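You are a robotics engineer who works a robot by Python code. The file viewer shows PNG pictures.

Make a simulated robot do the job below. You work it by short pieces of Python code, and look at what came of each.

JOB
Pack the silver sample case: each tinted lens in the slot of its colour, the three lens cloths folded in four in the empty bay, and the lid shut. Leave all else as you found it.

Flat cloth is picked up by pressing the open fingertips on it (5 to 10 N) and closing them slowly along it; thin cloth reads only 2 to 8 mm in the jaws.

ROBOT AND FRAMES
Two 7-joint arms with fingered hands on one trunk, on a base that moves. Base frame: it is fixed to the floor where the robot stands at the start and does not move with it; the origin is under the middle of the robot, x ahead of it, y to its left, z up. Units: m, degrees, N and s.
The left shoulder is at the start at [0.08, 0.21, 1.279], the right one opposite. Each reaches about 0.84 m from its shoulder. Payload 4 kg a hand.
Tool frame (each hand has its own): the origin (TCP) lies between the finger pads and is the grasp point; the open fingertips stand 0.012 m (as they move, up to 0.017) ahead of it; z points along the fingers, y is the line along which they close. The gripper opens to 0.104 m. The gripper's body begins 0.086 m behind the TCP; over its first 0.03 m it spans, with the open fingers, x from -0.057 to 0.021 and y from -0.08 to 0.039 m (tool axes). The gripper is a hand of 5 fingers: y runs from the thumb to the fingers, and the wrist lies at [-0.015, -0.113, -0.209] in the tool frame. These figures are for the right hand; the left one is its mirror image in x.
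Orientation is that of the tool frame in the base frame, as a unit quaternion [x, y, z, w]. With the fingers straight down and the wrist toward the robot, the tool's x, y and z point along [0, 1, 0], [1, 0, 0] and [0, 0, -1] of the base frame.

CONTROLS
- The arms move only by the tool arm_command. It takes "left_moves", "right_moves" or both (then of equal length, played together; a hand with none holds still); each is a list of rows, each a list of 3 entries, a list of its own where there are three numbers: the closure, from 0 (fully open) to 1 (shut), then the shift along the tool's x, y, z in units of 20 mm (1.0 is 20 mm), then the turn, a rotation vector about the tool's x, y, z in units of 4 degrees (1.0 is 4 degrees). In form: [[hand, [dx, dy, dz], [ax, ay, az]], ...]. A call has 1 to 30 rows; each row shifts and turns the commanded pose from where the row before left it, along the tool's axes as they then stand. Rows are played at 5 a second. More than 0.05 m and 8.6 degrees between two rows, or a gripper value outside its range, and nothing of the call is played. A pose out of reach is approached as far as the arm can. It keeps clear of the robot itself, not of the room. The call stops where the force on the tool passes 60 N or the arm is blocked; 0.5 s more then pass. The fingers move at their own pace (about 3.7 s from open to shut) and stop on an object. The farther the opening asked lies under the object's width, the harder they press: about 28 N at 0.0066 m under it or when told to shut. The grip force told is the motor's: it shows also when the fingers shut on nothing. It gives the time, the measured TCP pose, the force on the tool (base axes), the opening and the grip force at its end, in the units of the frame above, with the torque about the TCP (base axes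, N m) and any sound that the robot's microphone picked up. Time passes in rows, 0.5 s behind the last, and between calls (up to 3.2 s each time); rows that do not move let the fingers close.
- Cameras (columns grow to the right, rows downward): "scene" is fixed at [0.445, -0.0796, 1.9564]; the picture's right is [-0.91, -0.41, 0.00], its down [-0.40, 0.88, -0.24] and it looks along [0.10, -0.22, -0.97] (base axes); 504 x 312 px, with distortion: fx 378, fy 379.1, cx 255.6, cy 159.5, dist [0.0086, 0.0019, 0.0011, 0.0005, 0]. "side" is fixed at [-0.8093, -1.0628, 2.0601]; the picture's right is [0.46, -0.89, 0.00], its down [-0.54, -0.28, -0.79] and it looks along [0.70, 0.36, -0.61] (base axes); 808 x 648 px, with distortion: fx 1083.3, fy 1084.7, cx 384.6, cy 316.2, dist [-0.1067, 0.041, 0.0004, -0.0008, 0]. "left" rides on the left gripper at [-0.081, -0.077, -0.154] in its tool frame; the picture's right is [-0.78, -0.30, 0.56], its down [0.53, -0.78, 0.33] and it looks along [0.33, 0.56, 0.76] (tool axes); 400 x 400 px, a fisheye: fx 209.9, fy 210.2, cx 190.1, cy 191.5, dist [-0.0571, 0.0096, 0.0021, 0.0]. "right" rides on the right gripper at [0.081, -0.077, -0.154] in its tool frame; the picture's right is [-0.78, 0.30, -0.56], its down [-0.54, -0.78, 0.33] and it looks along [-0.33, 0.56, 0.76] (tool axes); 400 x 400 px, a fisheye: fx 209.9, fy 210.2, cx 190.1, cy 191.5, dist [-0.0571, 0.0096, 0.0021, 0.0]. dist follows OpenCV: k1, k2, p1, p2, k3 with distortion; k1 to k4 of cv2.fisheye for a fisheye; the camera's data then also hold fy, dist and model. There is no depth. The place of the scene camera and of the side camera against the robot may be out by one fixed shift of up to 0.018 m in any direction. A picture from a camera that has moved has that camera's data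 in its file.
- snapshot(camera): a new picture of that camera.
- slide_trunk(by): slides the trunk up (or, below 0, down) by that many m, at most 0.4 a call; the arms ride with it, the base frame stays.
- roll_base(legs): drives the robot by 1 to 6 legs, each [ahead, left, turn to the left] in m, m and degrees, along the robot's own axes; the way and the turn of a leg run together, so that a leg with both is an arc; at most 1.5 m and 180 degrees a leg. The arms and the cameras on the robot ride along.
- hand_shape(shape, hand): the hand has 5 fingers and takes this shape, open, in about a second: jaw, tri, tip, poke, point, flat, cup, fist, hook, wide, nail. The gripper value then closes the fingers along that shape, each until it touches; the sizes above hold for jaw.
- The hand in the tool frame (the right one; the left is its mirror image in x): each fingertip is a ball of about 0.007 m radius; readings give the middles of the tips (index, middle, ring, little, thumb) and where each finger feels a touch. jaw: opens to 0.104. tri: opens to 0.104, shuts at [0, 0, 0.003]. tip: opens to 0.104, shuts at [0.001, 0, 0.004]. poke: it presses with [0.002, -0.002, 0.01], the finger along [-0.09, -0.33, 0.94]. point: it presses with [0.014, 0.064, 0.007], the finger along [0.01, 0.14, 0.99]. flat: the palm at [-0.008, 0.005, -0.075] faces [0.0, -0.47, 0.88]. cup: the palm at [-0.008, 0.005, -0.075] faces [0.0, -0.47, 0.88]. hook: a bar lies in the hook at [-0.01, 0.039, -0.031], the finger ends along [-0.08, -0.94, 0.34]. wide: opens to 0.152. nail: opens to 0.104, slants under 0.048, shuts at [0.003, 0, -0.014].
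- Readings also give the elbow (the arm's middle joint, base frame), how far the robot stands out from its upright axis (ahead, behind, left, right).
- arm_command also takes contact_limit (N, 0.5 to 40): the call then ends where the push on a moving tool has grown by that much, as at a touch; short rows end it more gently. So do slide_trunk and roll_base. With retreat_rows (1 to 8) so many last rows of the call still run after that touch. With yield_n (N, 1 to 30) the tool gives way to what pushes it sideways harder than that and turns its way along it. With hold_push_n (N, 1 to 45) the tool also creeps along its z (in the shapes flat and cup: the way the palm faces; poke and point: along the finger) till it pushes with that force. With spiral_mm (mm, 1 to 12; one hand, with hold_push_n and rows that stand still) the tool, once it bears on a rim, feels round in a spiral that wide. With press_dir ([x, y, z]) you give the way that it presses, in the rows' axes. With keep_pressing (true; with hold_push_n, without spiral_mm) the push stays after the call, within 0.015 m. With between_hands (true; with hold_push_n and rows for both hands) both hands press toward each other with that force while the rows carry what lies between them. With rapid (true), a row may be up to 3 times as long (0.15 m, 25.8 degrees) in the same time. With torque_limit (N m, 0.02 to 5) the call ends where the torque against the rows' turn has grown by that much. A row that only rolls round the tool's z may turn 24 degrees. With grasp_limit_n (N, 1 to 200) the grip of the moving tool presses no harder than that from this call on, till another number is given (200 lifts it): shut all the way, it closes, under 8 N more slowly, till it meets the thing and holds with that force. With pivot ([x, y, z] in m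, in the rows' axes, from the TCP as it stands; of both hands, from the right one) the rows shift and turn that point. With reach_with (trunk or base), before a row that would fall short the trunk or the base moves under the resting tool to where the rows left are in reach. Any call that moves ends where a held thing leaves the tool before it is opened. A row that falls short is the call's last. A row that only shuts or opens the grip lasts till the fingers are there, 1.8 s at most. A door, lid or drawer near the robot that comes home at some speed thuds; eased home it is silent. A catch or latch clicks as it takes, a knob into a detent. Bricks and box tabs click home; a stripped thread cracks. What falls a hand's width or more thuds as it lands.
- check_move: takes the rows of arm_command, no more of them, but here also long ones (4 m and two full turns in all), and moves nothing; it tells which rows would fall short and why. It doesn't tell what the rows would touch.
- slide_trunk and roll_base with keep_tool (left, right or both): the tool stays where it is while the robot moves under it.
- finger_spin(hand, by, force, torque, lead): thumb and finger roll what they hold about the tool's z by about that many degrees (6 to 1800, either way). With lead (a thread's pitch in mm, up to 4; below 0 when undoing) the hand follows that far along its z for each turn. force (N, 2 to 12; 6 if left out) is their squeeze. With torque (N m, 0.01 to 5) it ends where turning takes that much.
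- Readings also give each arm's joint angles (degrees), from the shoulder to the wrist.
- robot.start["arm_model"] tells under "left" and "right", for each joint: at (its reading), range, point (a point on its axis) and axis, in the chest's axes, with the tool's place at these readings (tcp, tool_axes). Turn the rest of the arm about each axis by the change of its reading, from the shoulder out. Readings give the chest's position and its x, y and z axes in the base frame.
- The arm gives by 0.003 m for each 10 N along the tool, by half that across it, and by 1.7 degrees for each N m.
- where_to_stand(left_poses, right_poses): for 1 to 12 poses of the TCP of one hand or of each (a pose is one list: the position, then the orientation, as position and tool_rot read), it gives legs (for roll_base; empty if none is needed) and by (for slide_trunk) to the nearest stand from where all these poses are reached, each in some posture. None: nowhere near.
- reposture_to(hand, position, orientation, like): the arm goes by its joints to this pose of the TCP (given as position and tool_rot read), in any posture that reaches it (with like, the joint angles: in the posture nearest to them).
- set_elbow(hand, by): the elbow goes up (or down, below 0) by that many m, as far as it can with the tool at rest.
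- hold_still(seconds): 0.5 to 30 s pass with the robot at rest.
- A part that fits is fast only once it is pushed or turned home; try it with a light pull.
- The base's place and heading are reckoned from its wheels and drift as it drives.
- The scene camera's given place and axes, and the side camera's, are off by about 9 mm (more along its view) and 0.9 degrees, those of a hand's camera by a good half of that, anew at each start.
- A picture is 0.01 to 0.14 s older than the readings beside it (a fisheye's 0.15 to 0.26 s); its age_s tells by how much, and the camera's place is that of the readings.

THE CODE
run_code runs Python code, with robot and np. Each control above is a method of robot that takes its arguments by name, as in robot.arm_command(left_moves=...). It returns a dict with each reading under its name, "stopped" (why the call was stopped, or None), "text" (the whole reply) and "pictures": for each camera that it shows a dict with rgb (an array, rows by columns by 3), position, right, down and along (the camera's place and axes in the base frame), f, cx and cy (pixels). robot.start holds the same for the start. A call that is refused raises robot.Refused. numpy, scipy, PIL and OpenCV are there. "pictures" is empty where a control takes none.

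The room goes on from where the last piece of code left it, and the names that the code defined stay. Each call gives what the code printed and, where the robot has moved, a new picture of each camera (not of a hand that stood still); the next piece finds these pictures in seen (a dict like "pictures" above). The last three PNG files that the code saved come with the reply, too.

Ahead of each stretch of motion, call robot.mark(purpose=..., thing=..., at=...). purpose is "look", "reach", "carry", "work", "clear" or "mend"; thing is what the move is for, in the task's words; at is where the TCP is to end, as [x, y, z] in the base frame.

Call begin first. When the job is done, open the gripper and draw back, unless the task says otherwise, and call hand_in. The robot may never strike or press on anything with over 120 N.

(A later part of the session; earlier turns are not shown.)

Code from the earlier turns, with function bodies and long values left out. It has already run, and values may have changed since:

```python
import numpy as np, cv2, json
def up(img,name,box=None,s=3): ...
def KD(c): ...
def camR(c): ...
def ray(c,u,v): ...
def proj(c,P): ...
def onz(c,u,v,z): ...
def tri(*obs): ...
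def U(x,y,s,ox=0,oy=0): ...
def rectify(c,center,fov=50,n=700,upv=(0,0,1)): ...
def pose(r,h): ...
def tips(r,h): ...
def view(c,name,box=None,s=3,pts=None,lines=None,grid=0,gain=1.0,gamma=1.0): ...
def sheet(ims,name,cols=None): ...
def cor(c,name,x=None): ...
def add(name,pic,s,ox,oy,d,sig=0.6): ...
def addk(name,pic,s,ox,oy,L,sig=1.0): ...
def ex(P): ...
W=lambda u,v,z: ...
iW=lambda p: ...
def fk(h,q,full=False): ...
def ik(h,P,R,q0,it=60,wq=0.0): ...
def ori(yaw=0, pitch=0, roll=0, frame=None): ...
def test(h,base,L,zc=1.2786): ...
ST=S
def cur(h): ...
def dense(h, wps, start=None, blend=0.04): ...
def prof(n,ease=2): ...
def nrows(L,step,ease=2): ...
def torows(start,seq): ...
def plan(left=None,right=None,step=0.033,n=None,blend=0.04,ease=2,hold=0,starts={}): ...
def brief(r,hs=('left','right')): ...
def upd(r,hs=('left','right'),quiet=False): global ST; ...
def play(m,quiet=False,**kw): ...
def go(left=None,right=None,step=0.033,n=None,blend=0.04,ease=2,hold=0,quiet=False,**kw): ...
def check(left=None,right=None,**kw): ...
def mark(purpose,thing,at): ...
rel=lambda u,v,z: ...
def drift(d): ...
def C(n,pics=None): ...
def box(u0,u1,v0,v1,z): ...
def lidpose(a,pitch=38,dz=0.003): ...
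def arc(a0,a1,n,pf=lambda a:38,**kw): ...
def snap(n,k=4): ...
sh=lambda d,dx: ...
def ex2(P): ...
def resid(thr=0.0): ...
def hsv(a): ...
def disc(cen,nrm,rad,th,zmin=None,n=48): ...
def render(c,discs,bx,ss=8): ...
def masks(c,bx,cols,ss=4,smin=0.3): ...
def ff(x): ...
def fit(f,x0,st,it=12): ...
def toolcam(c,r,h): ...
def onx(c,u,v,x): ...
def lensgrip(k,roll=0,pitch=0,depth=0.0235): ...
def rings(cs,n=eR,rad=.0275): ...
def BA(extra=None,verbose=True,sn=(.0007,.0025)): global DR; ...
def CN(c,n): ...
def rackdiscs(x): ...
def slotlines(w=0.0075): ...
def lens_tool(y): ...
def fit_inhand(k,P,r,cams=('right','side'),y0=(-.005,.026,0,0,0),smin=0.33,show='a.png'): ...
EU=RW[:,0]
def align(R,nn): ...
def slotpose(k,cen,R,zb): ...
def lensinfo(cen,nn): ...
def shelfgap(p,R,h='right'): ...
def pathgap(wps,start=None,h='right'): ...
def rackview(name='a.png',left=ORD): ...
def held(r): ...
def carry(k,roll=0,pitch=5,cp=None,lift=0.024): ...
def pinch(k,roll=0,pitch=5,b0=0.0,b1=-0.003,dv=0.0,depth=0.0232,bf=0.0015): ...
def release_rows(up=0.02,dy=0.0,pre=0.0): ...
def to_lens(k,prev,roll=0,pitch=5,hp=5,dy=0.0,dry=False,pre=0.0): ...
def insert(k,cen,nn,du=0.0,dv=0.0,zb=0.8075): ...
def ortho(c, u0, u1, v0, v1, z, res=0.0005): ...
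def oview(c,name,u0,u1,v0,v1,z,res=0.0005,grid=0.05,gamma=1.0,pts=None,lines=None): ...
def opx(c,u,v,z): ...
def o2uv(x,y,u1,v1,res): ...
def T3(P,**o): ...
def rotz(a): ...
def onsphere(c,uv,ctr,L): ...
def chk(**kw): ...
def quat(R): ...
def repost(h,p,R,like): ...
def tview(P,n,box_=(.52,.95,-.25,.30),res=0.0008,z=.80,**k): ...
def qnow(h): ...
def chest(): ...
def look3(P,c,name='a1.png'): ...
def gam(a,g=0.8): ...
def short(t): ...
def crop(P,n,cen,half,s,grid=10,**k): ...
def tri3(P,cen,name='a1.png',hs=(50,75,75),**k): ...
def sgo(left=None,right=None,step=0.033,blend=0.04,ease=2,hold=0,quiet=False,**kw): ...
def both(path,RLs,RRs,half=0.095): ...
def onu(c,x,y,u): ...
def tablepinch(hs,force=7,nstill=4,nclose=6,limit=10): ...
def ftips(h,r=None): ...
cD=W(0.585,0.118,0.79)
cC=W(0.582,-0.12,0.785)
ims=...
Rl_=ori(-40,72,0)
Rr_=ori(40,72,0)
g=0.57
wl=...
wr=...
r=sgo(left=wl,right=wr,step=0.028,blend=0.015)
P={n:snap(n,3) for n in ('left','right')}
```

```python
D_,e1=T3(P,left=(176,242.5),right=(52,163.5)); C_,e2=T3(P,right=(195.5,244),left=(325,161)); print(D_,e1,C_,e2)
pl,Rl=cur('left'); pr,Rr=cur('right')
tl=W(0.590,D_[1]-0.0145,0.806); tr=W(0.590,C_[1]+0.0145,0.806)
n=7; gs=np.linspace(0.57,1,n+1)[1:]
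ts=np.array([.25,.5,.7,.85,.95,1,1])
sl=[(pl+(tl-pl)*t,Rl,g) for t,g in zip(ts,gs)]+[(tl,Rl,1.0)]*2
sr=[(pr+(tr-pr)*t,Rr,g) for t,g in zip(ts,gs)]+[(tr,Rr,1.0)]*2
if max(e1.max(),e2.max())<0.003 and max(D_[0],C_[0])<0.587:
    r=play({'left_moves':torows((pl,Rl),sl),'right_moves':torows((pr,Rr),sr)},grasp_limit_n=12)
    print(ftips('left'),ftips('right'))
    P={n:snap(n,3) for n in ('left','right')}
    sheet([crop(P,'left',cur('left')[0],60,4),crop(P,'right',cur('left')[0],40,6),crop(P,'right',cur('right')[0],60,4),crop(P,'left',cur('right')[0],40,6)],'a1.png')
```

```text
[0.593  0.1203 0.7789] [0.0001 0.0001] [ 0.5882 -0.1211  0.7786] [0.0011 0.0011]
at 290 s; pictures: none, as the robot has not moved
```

```python
P.update({n:snap(n,4) for n in ('scene','side')})
sheet([oview(C('scene',P),None,.55,.66,-.16,.16,0.78,res=0.0002,grid=0.02)],'a1.png')
sheet([crop(P,'side',W(*D_),30,12,pts=[W(*D_)]),crop(P,'side',W(*C_),30,12,pts=[W(*C_)])],'a2.png')
for h in ('left','right'): print(h,iW(C(h,P)['position']))
# check calibration on the other hand's thumb tip / table edge
cl=C('left',P); cr=C('right',P)
edge=[[W(0.6,-0.2,0.798),W(0.6,0.14,0.798)],[W(0.6,-0.2,0.77),W(0.6,0.14,0.77)]]
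sheet([view(cl,None,box=(140,130,350,290),s=4.5,lines=edge,pts=list(tips(ST,'right'))+list(tips(ST,'left')),gamma=.6),view(cr,None,box=(20,130,230,290),s=4.5,lines=edge,pts=list(tips(ST,'right'))+list(tips(ST,'left')),gamma=.6)],'a3.png')
```

```text
left [0.4116 0.1525 0.7604]
right [ 0.412  -0.1559  0.7625]
at 290 s; pictures: a1.png, a2.png, a3.png
```

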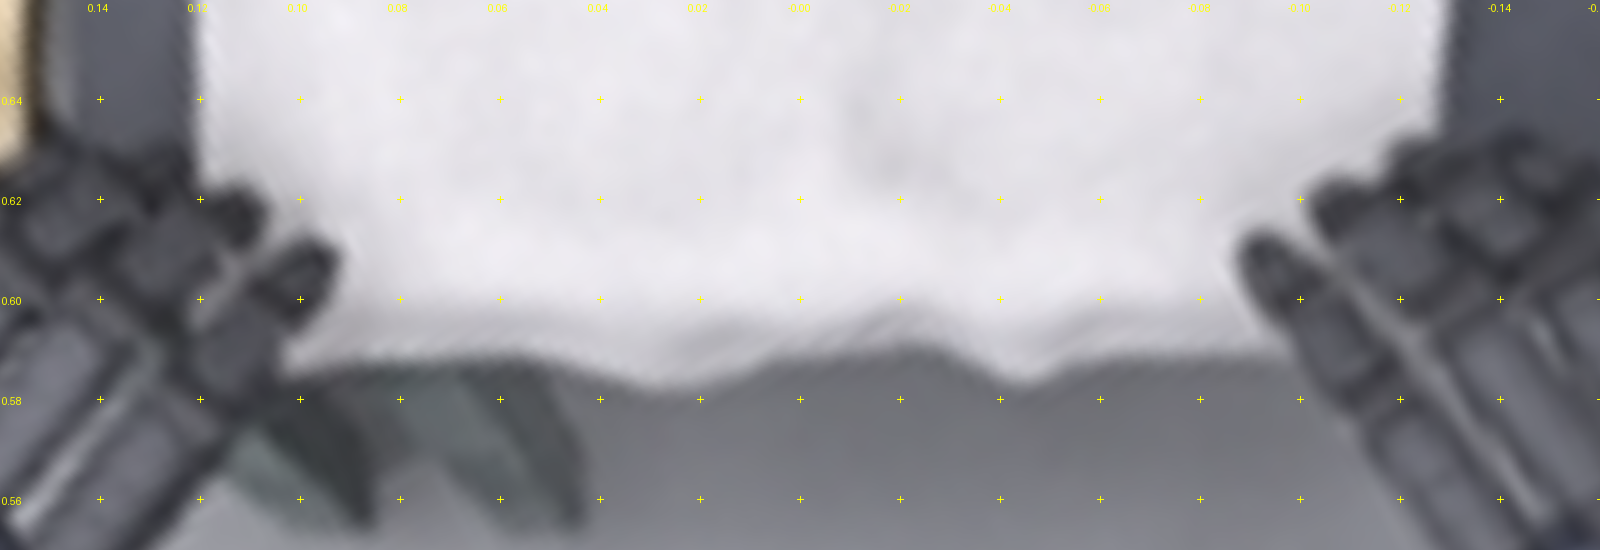

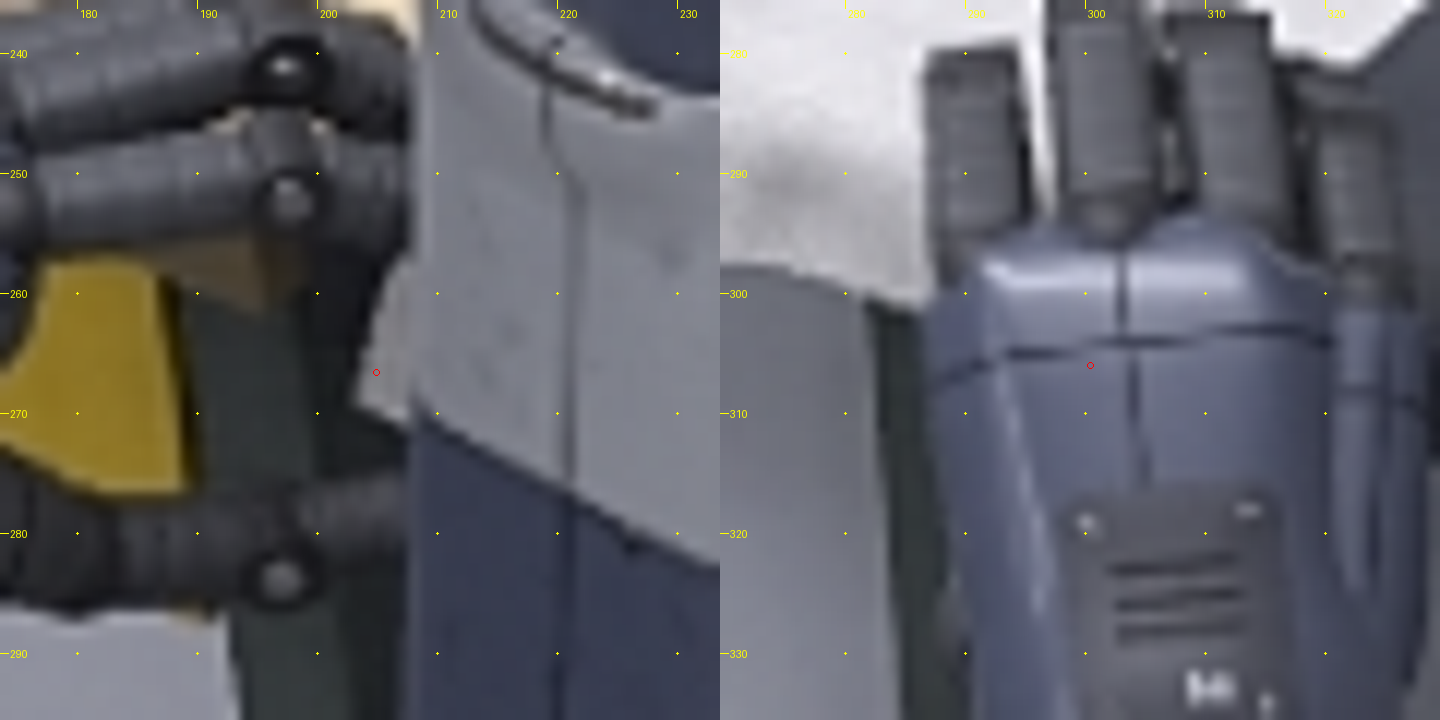

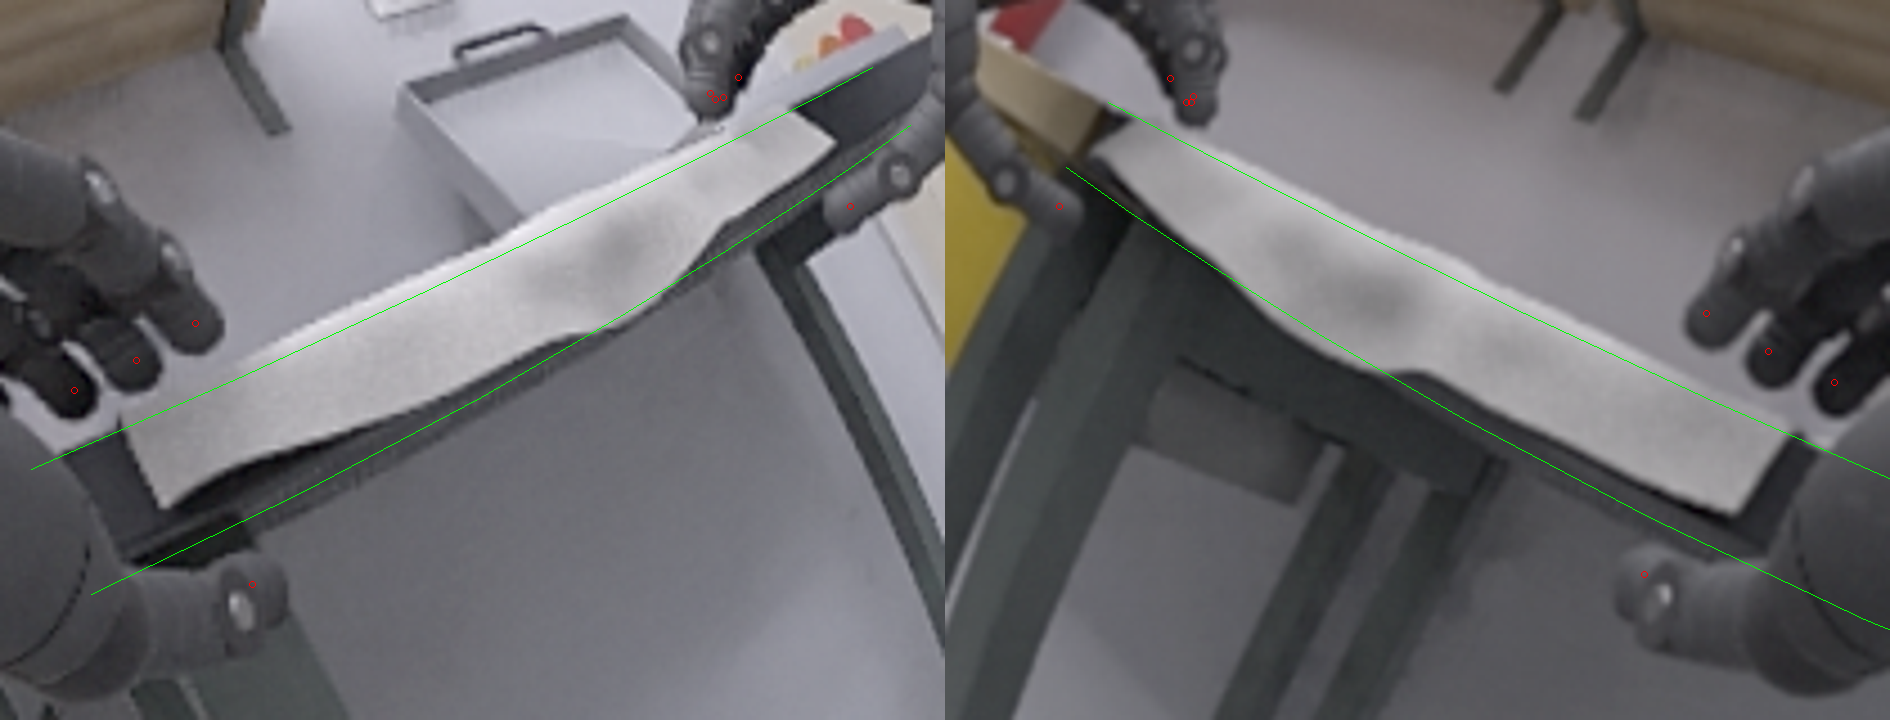

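```python
p1l=pl+EU*0.0038; p1r=pr+EU*0.003
tl=W(0.5915,0.1045,0.806); tr=W(0.5915,-0.1045,0.806)
sl=[(p1l,Rl,0.57)]*2+[(p1l+(tl-p1l)*a*np.array([1,1,0])+(tl-p1l)*t*np.array([0,0,1]),Rl,g) for t,g,a in zip(ts,gs,np.linspace(0,1,n+1)[1:])]+[(tl,Rl,1.0)]*2
sr=[(p1r,Rr,0.57)]*2+[(p1r+(tr-p1r)*a*np.array([1,1,0])+(tr-p1r)*t*np.array([0,0,1]),Rr,g) for t,g,a in zip(ts,gs,np.linspace(0,1,n+1)[1:])]+[(tr,Rr,1.0)]*2
r=play({'left_moves':torows((pl,Rl),sl),'right_moves':torows((pr,Rr),sr)},grasp_limit_n=12)
print(ftips('left'),ftips('right'))
P={n_:snap(n_,3) for n_ in ('left','right')}
sheet([crop(P,'left',cur('left')[0],60,4,gamma=.7),crop(P,'right',cur('left')[0],40,6,gamma=.7),crop(P,'right',cur('right')[0],60,4,gamma=.7),crop(P,'left',cur('right')[0],40,6,gamma=.7)],'a1.png')
```

```text
L uvz [0.5914 0.1042 0.8065] F [-3.1 -2.9  1.1] w 0.0 gf 5.6 q [  78   -2  -37   42  108  -97 -140] el [0.26 0.13 0.98] {'left_touch': [None, None, None, None, [0.0059, -0.0098, 0.0118]]}
R uvz [ 0.5911 -0.1044  0.8068] F [-3.7  2.   0.5] w 0.0 gf 12.3 q [  22   -8  -13   47  133  -81 -152] el [ 0.22 -0.24  0.98] {'right_touch': [None, None, None, None, [-0.0067, -0.0111, 0.0122]]}
 t 294.2 stopped: None {'left_mean force': [-1.86, -2.66, 0.88], 'right_mean force': [-3.53, 2.23, 0.99], "left joints allow a turn about the tool's z of": [40.0, -280.0], "right joints allow a turn about the tool's z of": [60.0, -40.0]}
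[[-8, 3, 5], [11, 3, 5], [0, -8, 4]] [[7, 2, 4], [-11, 2, 4], [-1, -8, 4]]
at 295 s; pictures: scene, right, left, side, a1.png
```

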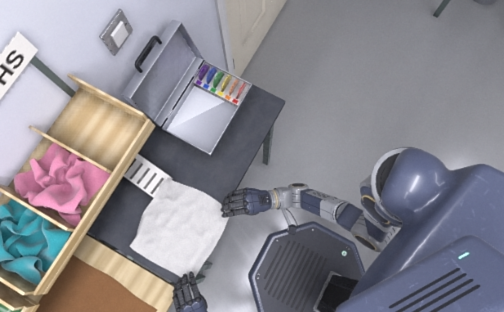

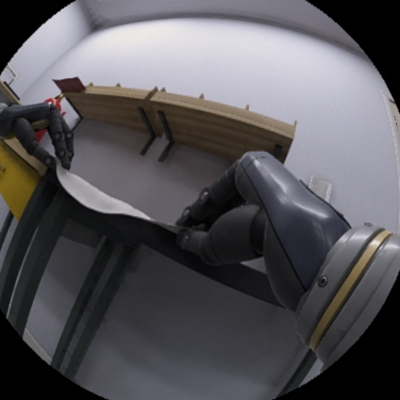

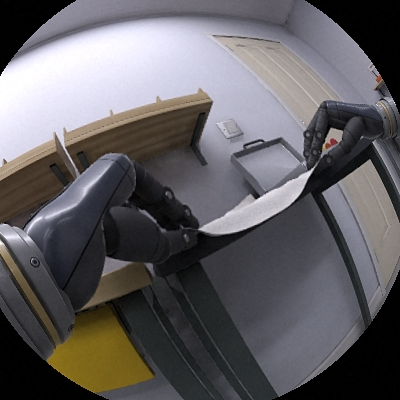

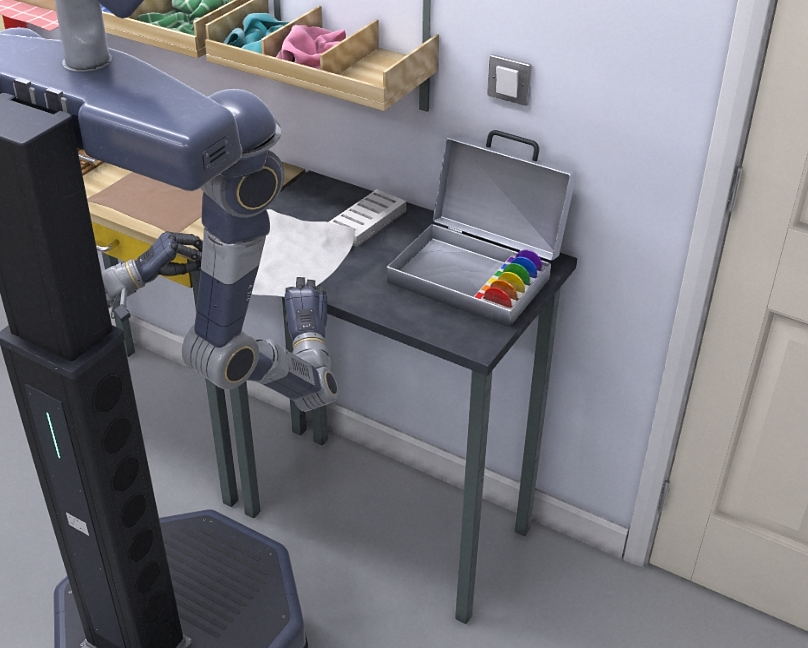

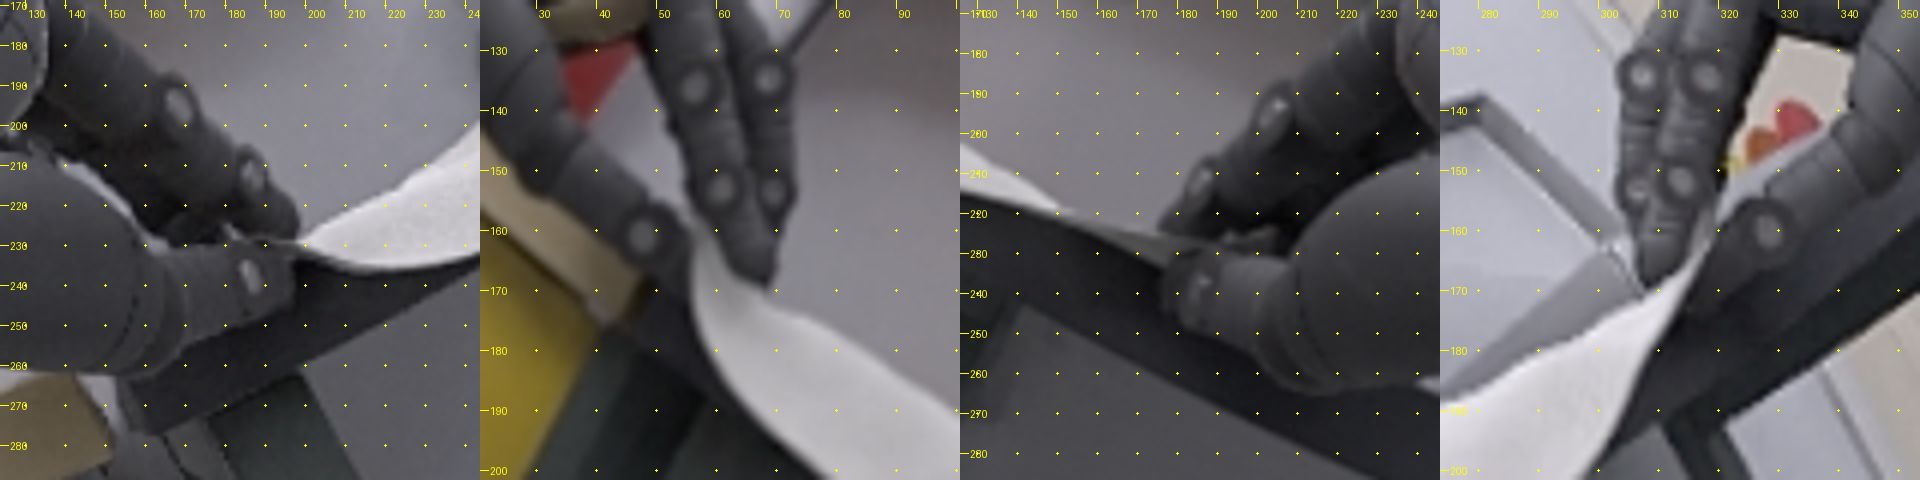

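```python
def sym(u,z,yaw,pitch,roll,vc=0.0,half=0.105,du=0.0):
    return (W(u+du,vc+half,z),ori(-yaw,pitch,-roll)),(W(u-du,vc-half,z),ori(yaw,pitch,roll))
def two(*ws): return dict(left=[w[0] for w in ws],right=[w[1] for w in ws])
w1=[sym(0.583,0.812,40,70,0,half=0.1045),sym(0.533,0.848,35,52,8,half=0.106)]
w2=[sym(0.57,0.89,25,30,18),sym(0.63,0.90,15,15,25),sym(0.70,0.875,10,5,25),sym(0.73,0.823,10,0,25)]
print(chk(**two(*w1,*w2)))
mark('work','white lens cloth',w2[-1][1][0])
r=sgo(**two(*w1),step=0.016,blend=0.01,grasp_limit_n=12)
print(ftips('left'),ftips('right'))
P={n_:snap(n_,3) for n_ in ('scene','left','right')}
bx=(.52,.84,-.18,.17)
sheet([tview(P,n_,bx,res=0.0006,grid=0.02) for n_ in ('scene','left','right')],'a1.png')
```

```text
15 rows: every row is in reach
L uvz [0.5329 0.1055 0.847 ] F [ 1.4 -3.2 -0.7] w 0.0 gf 5.4 q [  81  -23  -15   84   75 -103 -114] el [0.25 0.03 1.01] 
R uvz [ 0.5329 -0.1062  0.8478] F [-2.7  1.3  2.8] w 0.0 gf 5.3 q [  16  -31   -2   88  110  -60 -124] el [ 0.11 -0.22  1.03] 
 t 299.4 stopped: None {"left joints allow a turn about the tool's z of": [90.0, -210.0], "right joints allow a turn about the tool's z of": [20.0, -120.0]}
[[-7, 4, 5], [11, 3, 5], [0, -8, 4]] [[6, 3, 3], [-12, 2, 6], [0, -9, 3]]
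at 299 s; pictures: scene, right, left, side, a1.png
```

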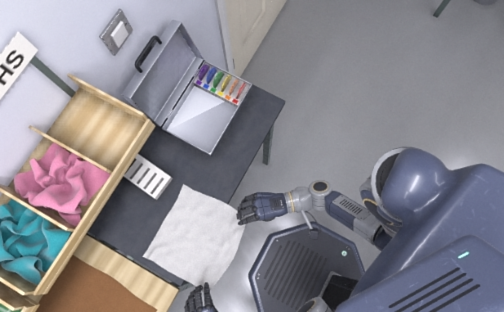

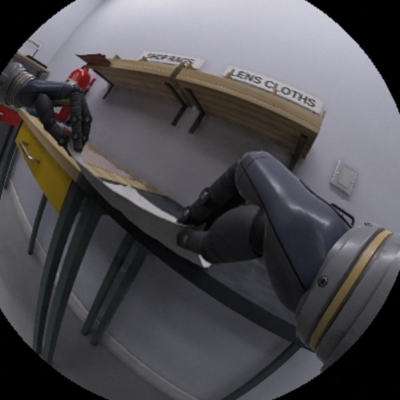

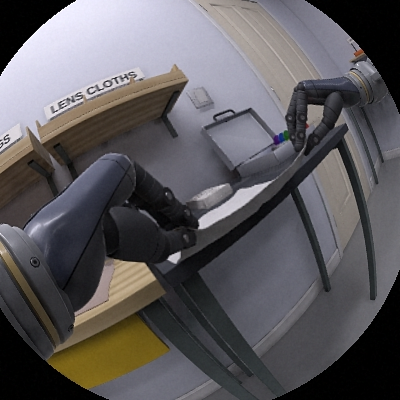

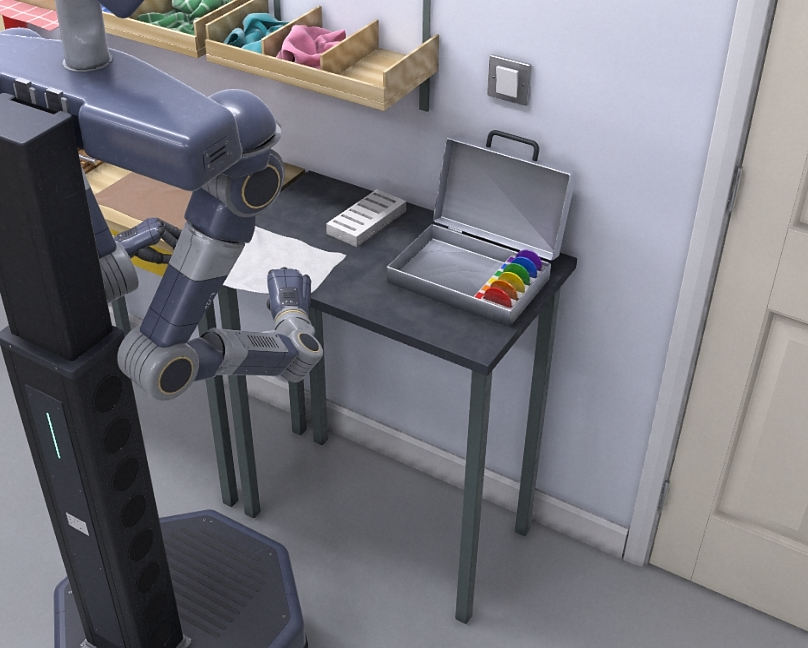

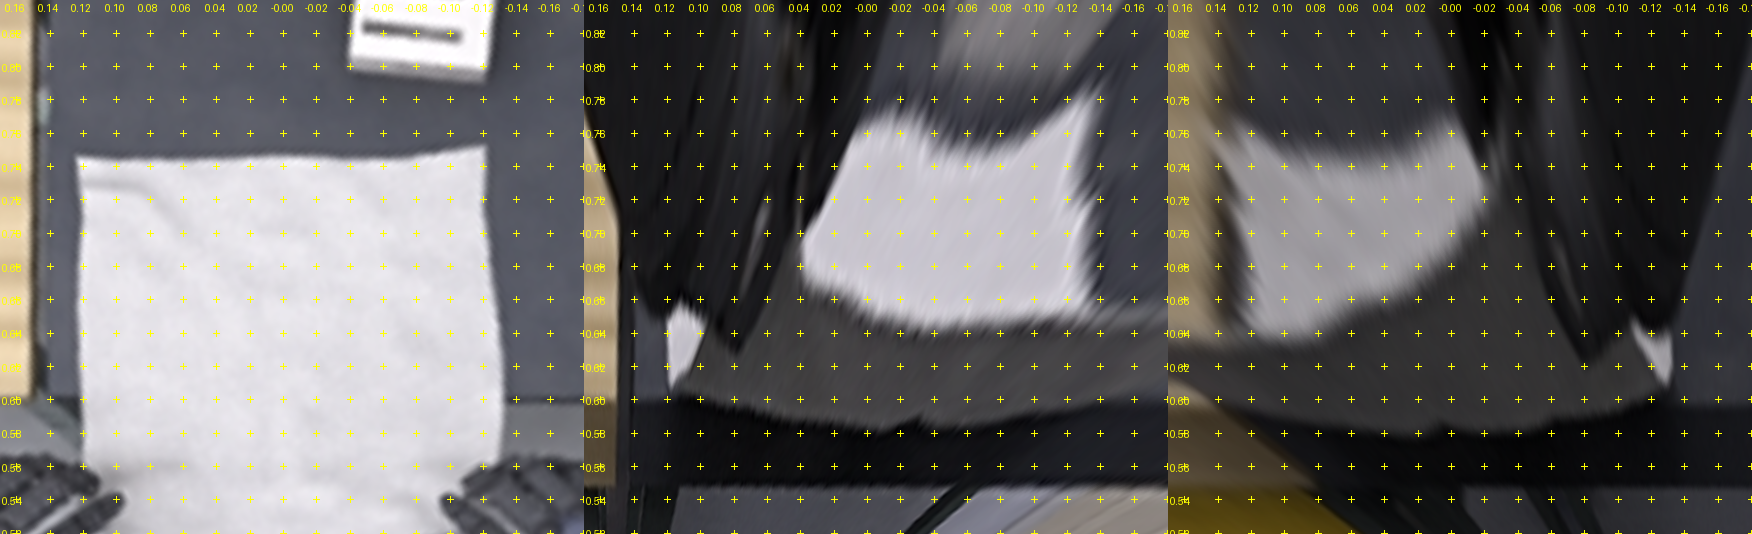

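```python
w2=[sym(0.568,0.886,25,30,18,half=0.107),sym(0.63,0.893,15,15,25,half=0.107),sym(0.695,0.862,10,5,25,half=0.107,du=-0.001),sym(0.724,0.824,10,0,25,half=0.107,du=-0.002)]
r=sgo(**two(*w2),step=0.018,blend=0.03,grasp_limit_n=12)
print(ftips('left'),ftips('right'))
P={n_:snap(n_,3) for n_ in ('scene','left','right')}
sheet([tview(P,n_,bx,res=0.0006,grid=0.02) for n_ in ('scene','left','right')],'a1.png')
```

```text
L uvz [0.7229 0.1069 0.8253] F [-1.3 -2.9 -0.8] w 0.0 gf 6.1 q [ 54  24 -62  76  50 -54  -7] el [0.33 0.26 1.  ] 
R uvz [ 0.7266 -0.1053  0.8249] F [-0.7  1.1  0.9] w 0.0 gf 5.6 q [  5  14 -13  77  30 -54  -2] el [ 0.33 -0.27  0.98] 
 t 303.7 stopped: None {"left joints allow a turn about the tool's z of": [90.0, -150.0], "right joints allow a turn about the tool's z of": [140.0, -100.0]}
[[-8, 3, 4], [11, 3, 5], [0, -8, 4]] [[6, 3, 3], [-12, 2, 6], [0, -9, 3]]
at 304 s; pictures: scene, right, left, side, a1.png
```

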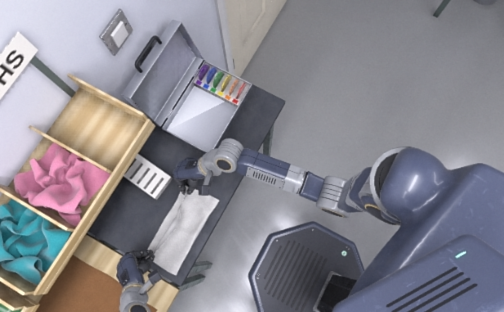

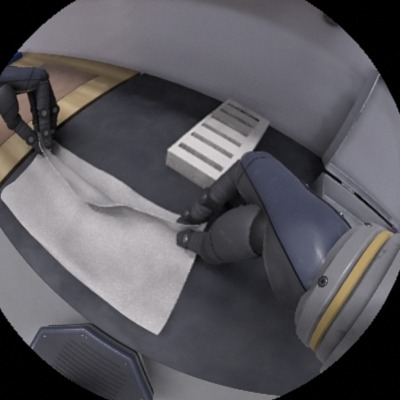

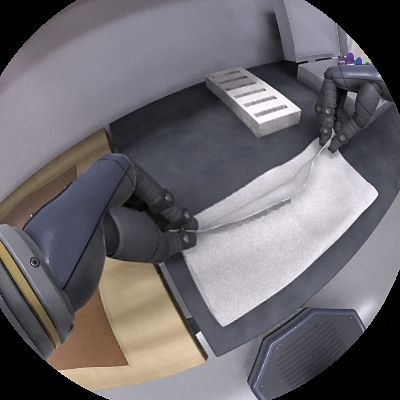

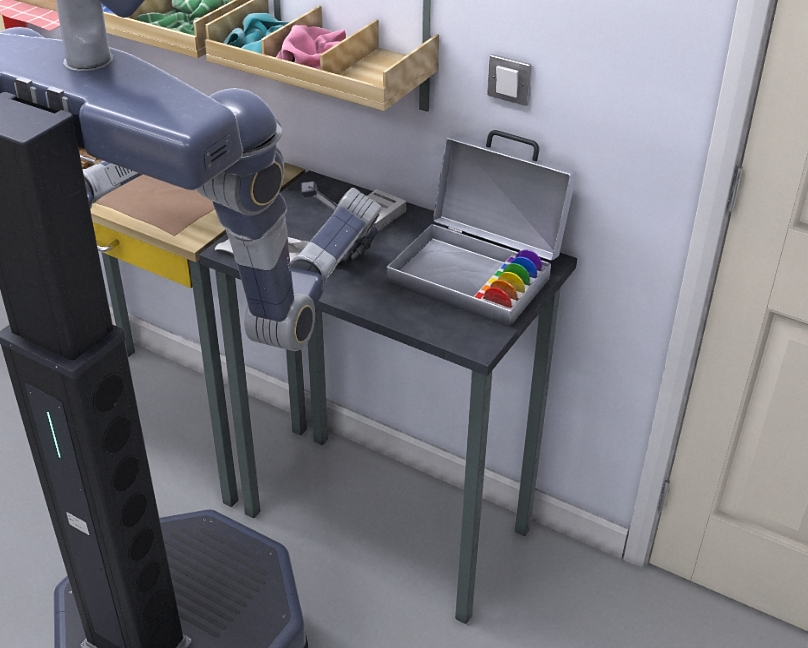

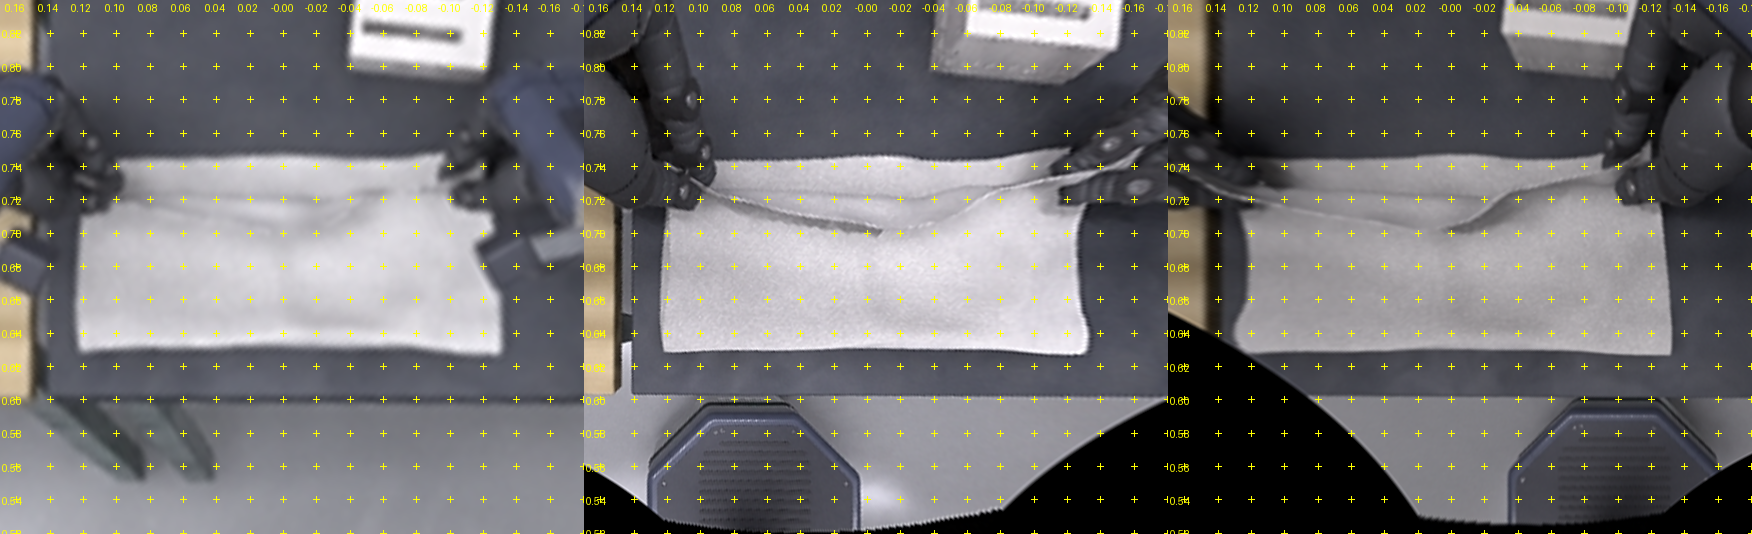

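```python
a=sym(0.729,0.826,8,-22,25,half=0.109,du=-0.002)
r=sgo(**two(a),step=0.025,quiet=True)
mark('clear','white lens cloth',W(0.69,-0.005,0.87))
up=np.array([0,0,0.006])
play({'left_moves':torows(cur('left'),[(a[0][0]+up*.5,a[0][1],0.85),(a[0][0]+up,a[0][1],0.75),(a[0][0]+up,a[0][1],0.75)]),'right_moves':torows(cur('right'),[(a[1][0]+up*.5,a[1][1],0.85),(a[1][0]+up,a[1][1],0.75),(a[1][0]+up,a[1][1],0.75)])},quiet=True)
Rm=ori(90,0,0)
wl=[(W(0.745,0.125,0.865),ori(-10,-15,-25),0.7),(W(0.73,0.19,0.90),ori(-35,10,-30),0.7)]
wr=[(W(0.745,-0.115,0.87),ori(12,-15,22),0.7),(W(0.71,-0.06,0.885),ori(50,-5,10),0.45),(W(0.688,-0.004,0.865),Rm,0.3)]
mark('reach','white lens cloth',W(0.688,-0.004,0.812))
r=sgo(left=wl,right=wr,step=0.03)
P={n_:snap(n_,3) for n_ in ('scene','left','right')}
bx=(.58,.80,-.16,.16)
sheet([tview(P,n_,bx,res=0.0005,grid=0.02) for n_ in ('scene','left','right')],'a1.png')
```

```text
L uvz [0.7292 0.1903 0.9001] F [-0.7 -3.6  0.4] w 0.0316 gf 0.2 q [ 51  41 -48  58  83 -78 -46] el [0.38 0.31 1.04] 
R uvz [ 0.6885 -0.004   0.8656] F [0.4 0.6 0.5] w 0.0741 gf 0.1 q [ -3  36 -27  63  49 -79 -64] el [ 0.44 -0.26  1.03] 
 t 311.5 stopped: None {"left joints allow a turn about the tool's z of": [40.0, -180.0], "right joints allow a turn about the tool's z of": [190.0, -60.0]}
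at 312 s; pictures: scene, right, left, side, a1.png
```

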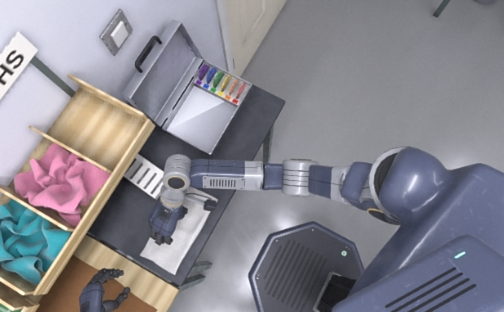

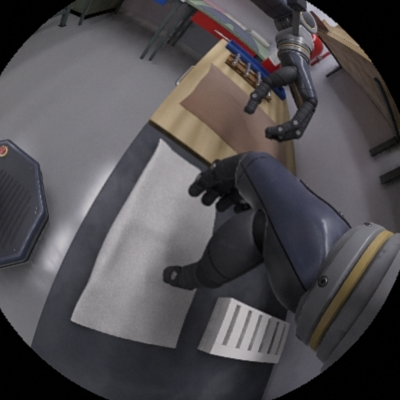

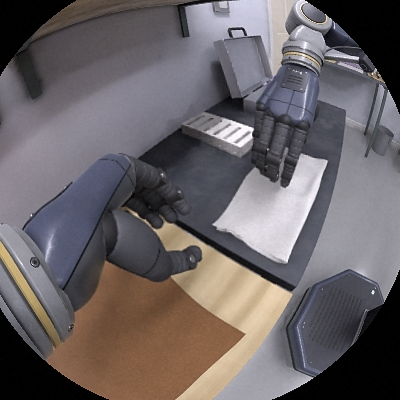

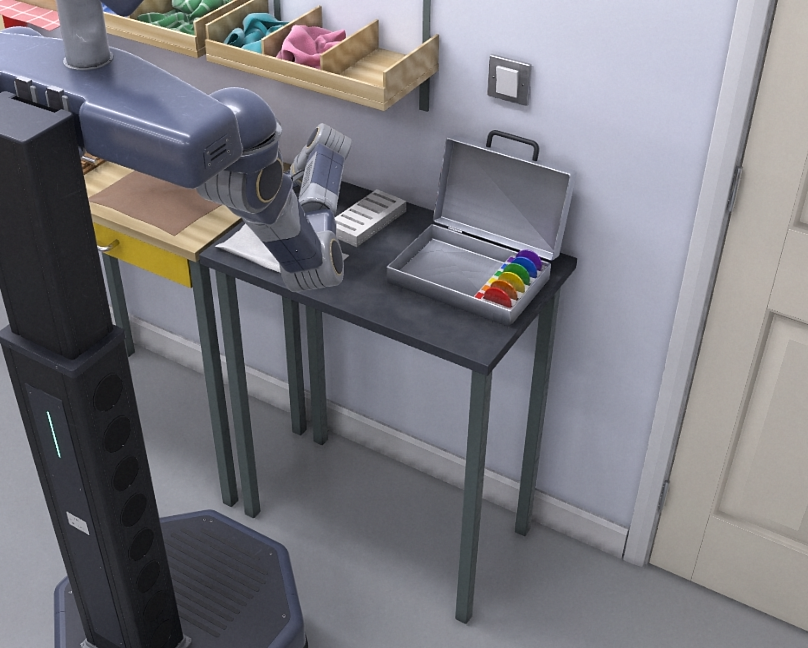

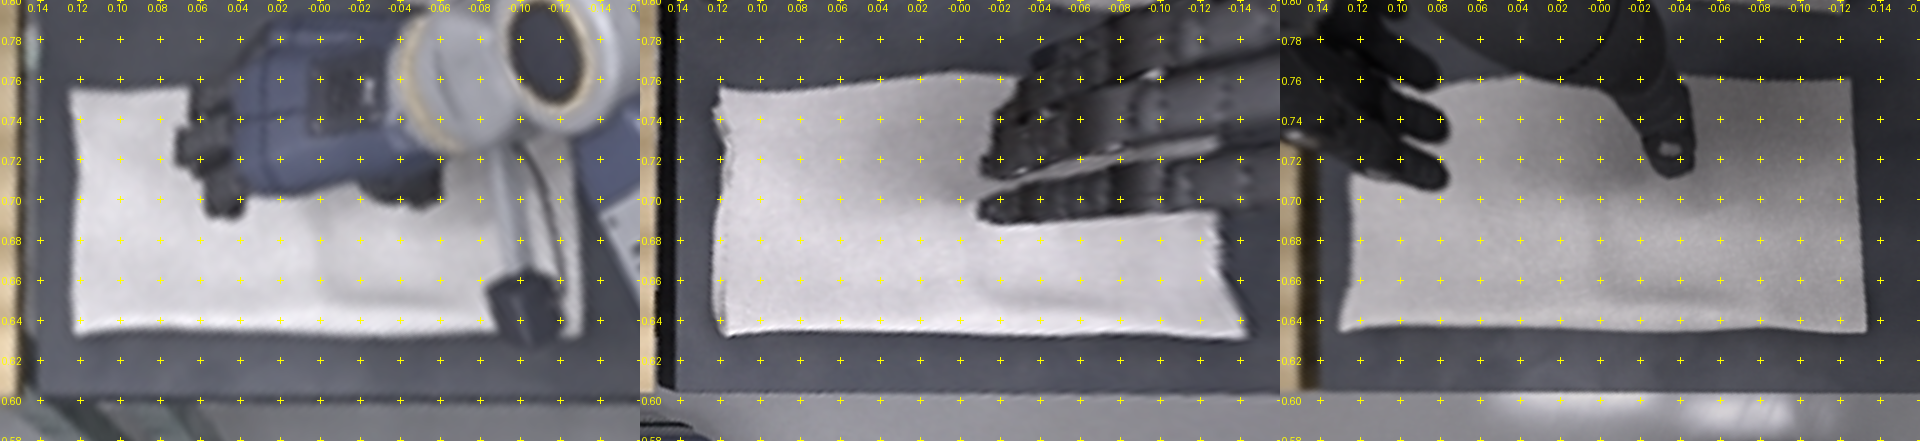

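```python
Rm=ori(90,-2,0); tg=W(0.690,-0.003,0.819)
r=sgo(right=[(tg,Rm,0.3)],step=0.02,quiet=True)
print(ftips('right'))
r=play({'right_moves':[[0.3,[0,0,0],[0,0,0]]]*5},hold_push_n=8)
print(ftips('right'),np.round([iW(t) for t in tips(r,'right')],4)[[0,1,4]])
r=play({'right_moves':[[float(g),[0,0,0],[0,0,0]] for g in np.linspace(0.3,1,18)[1:]]+[[1.0,[0,0,0],[0,0,0]]]},hold_push_n=8,grasp_limit_n=20)
print(ftips('right'),np.round([iW(t) for t in tips(r,'right')],4)[[0,1,4]])
P={n_:snap(n_,3) for n_ in ('scene','left','right')}
sheet([tview(P,'scene',bx,res=0.0005,grid=0.02),gam(rectify(C('left',P),tg,fov=40,n=600),1),gam(rectify(C('right',P),tg,fov=80,n=600),1)],'a1.png')
```

```text
[[6, 43, 4], [-12, 43, 4], [0, -44, 4]]
R uvz [ 0.6907 -0.0031  0.8129] F [-0.9 -0.1  9.3] w 0.0738 gf 0.1 q [ -5  35 -27  54  49 -71 -70] el [ 0.44 -0.26  1.02] 
 t 313.9 stopped: None {'left_mean force': [-1.73, -3.09, 0.15], 'right_mean force': [-0.14, 0.25, 4.78], "right joints allow a turn about the tool's z of": [170.0, -40.0]}
[[6, 44, 4], [-11, 43, 3], [0, -44, 4]] [[ 0.6847  0.0413  0.8084]
 [ 0.7012  0.04    0.8094]
 [ 0.6907 -0.0468  0.8103]]
R uvz [ 0.6913 -0.0026  0.8125] F [0.1 0.  9.5] w 0.0082 gf 20.3 q [ -6  36 -27  54  48 -71 -70] el [ 0.44 -0.25  1.03] 
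 t 320.2 stopped: None {'left_mean force': [-2.51, -3.34, -0.02], 'right_mean force': [0.29, 0.17, 7.95], "right joints allow a turn about the tool's z of": [170.0, -40.0]}
[[6, 12, 4], [-12, 10, 2], [1, -1, -1]] [[ 0.6849  0.0089  0.8083]
 [ 0.7029  0.0076  0.8098]
 [ 0.6907 -0.0032  0.8138]]
at 320 s; pictures: scene, right, side, a1.png
```

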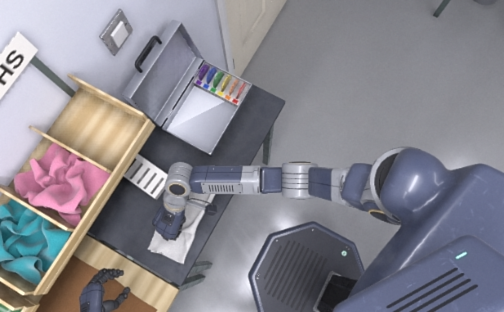

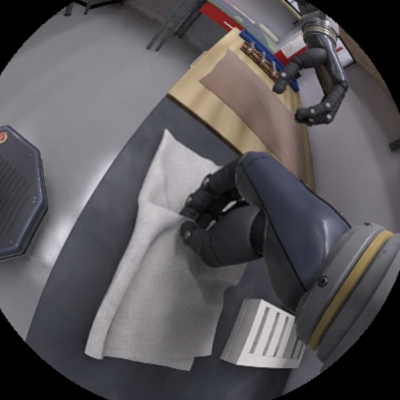

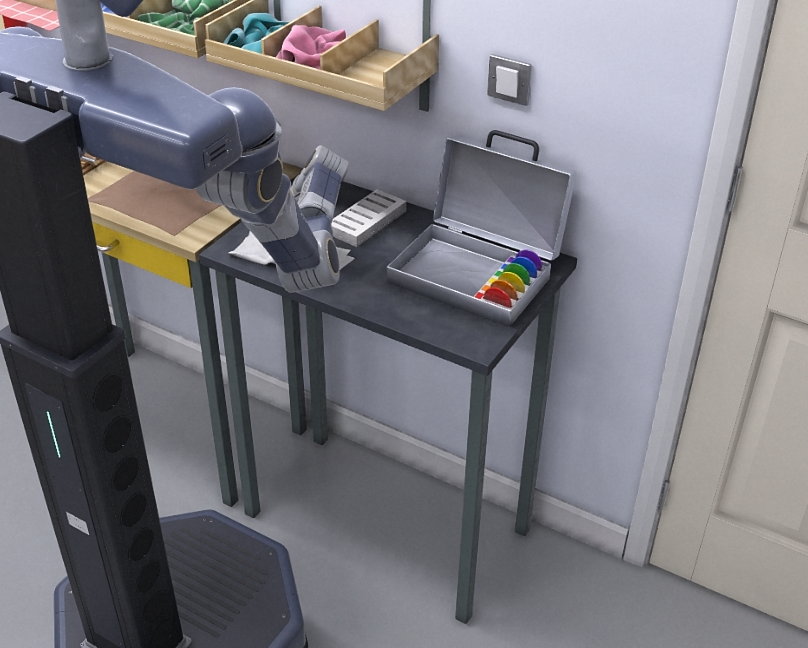

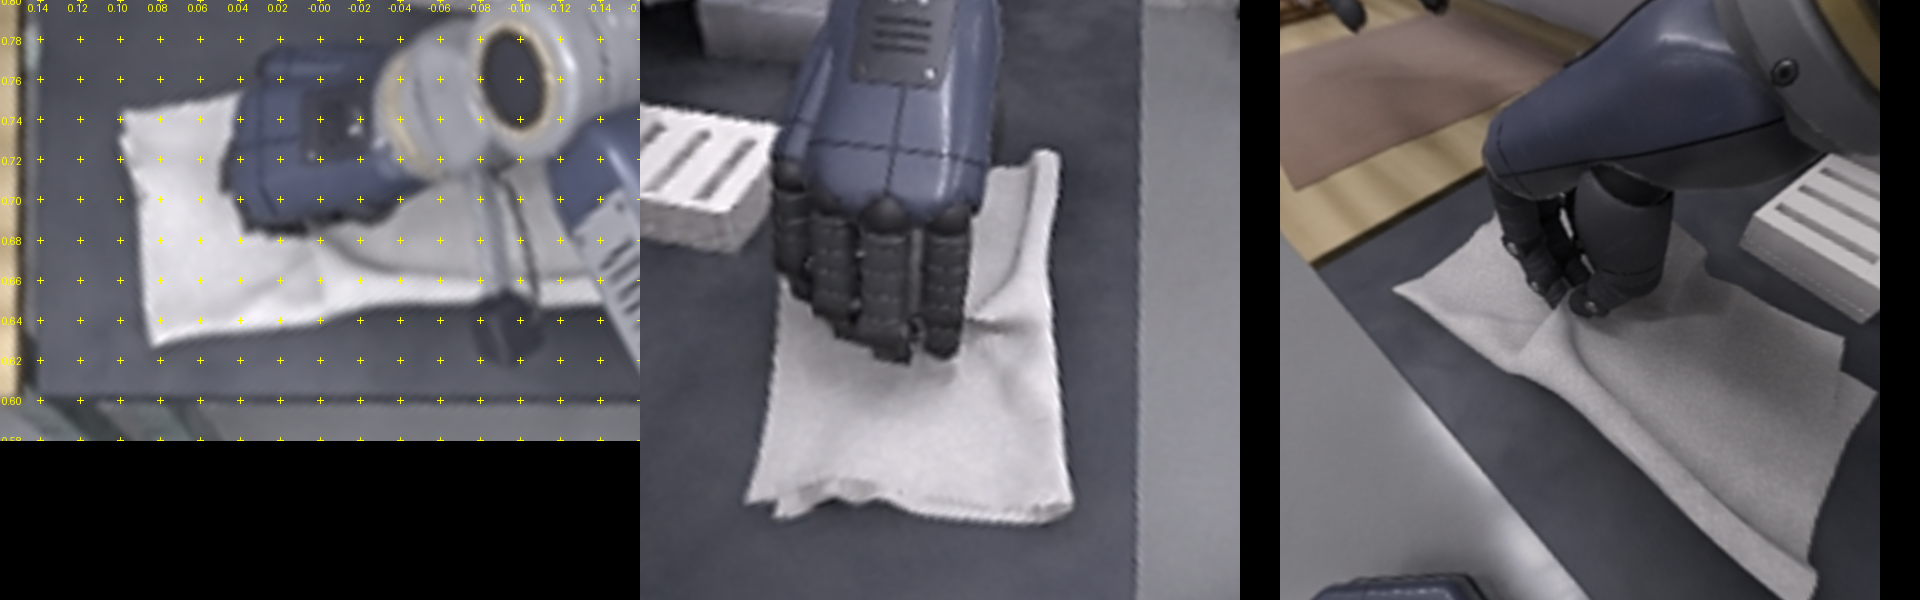

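```python
bx2=(.60,.82,-.20,.14)
sheet([tview(P,n_,bx2,res=0.00055,grid=0.02) for n_ in ('scene','left','right')],'a1.png')
view(C('right',P),'a2.png',box=(70,110,270,380),s=4,gamma=0.9)
```

```text
at 320 s; pictures: a1.png, a2.png
```

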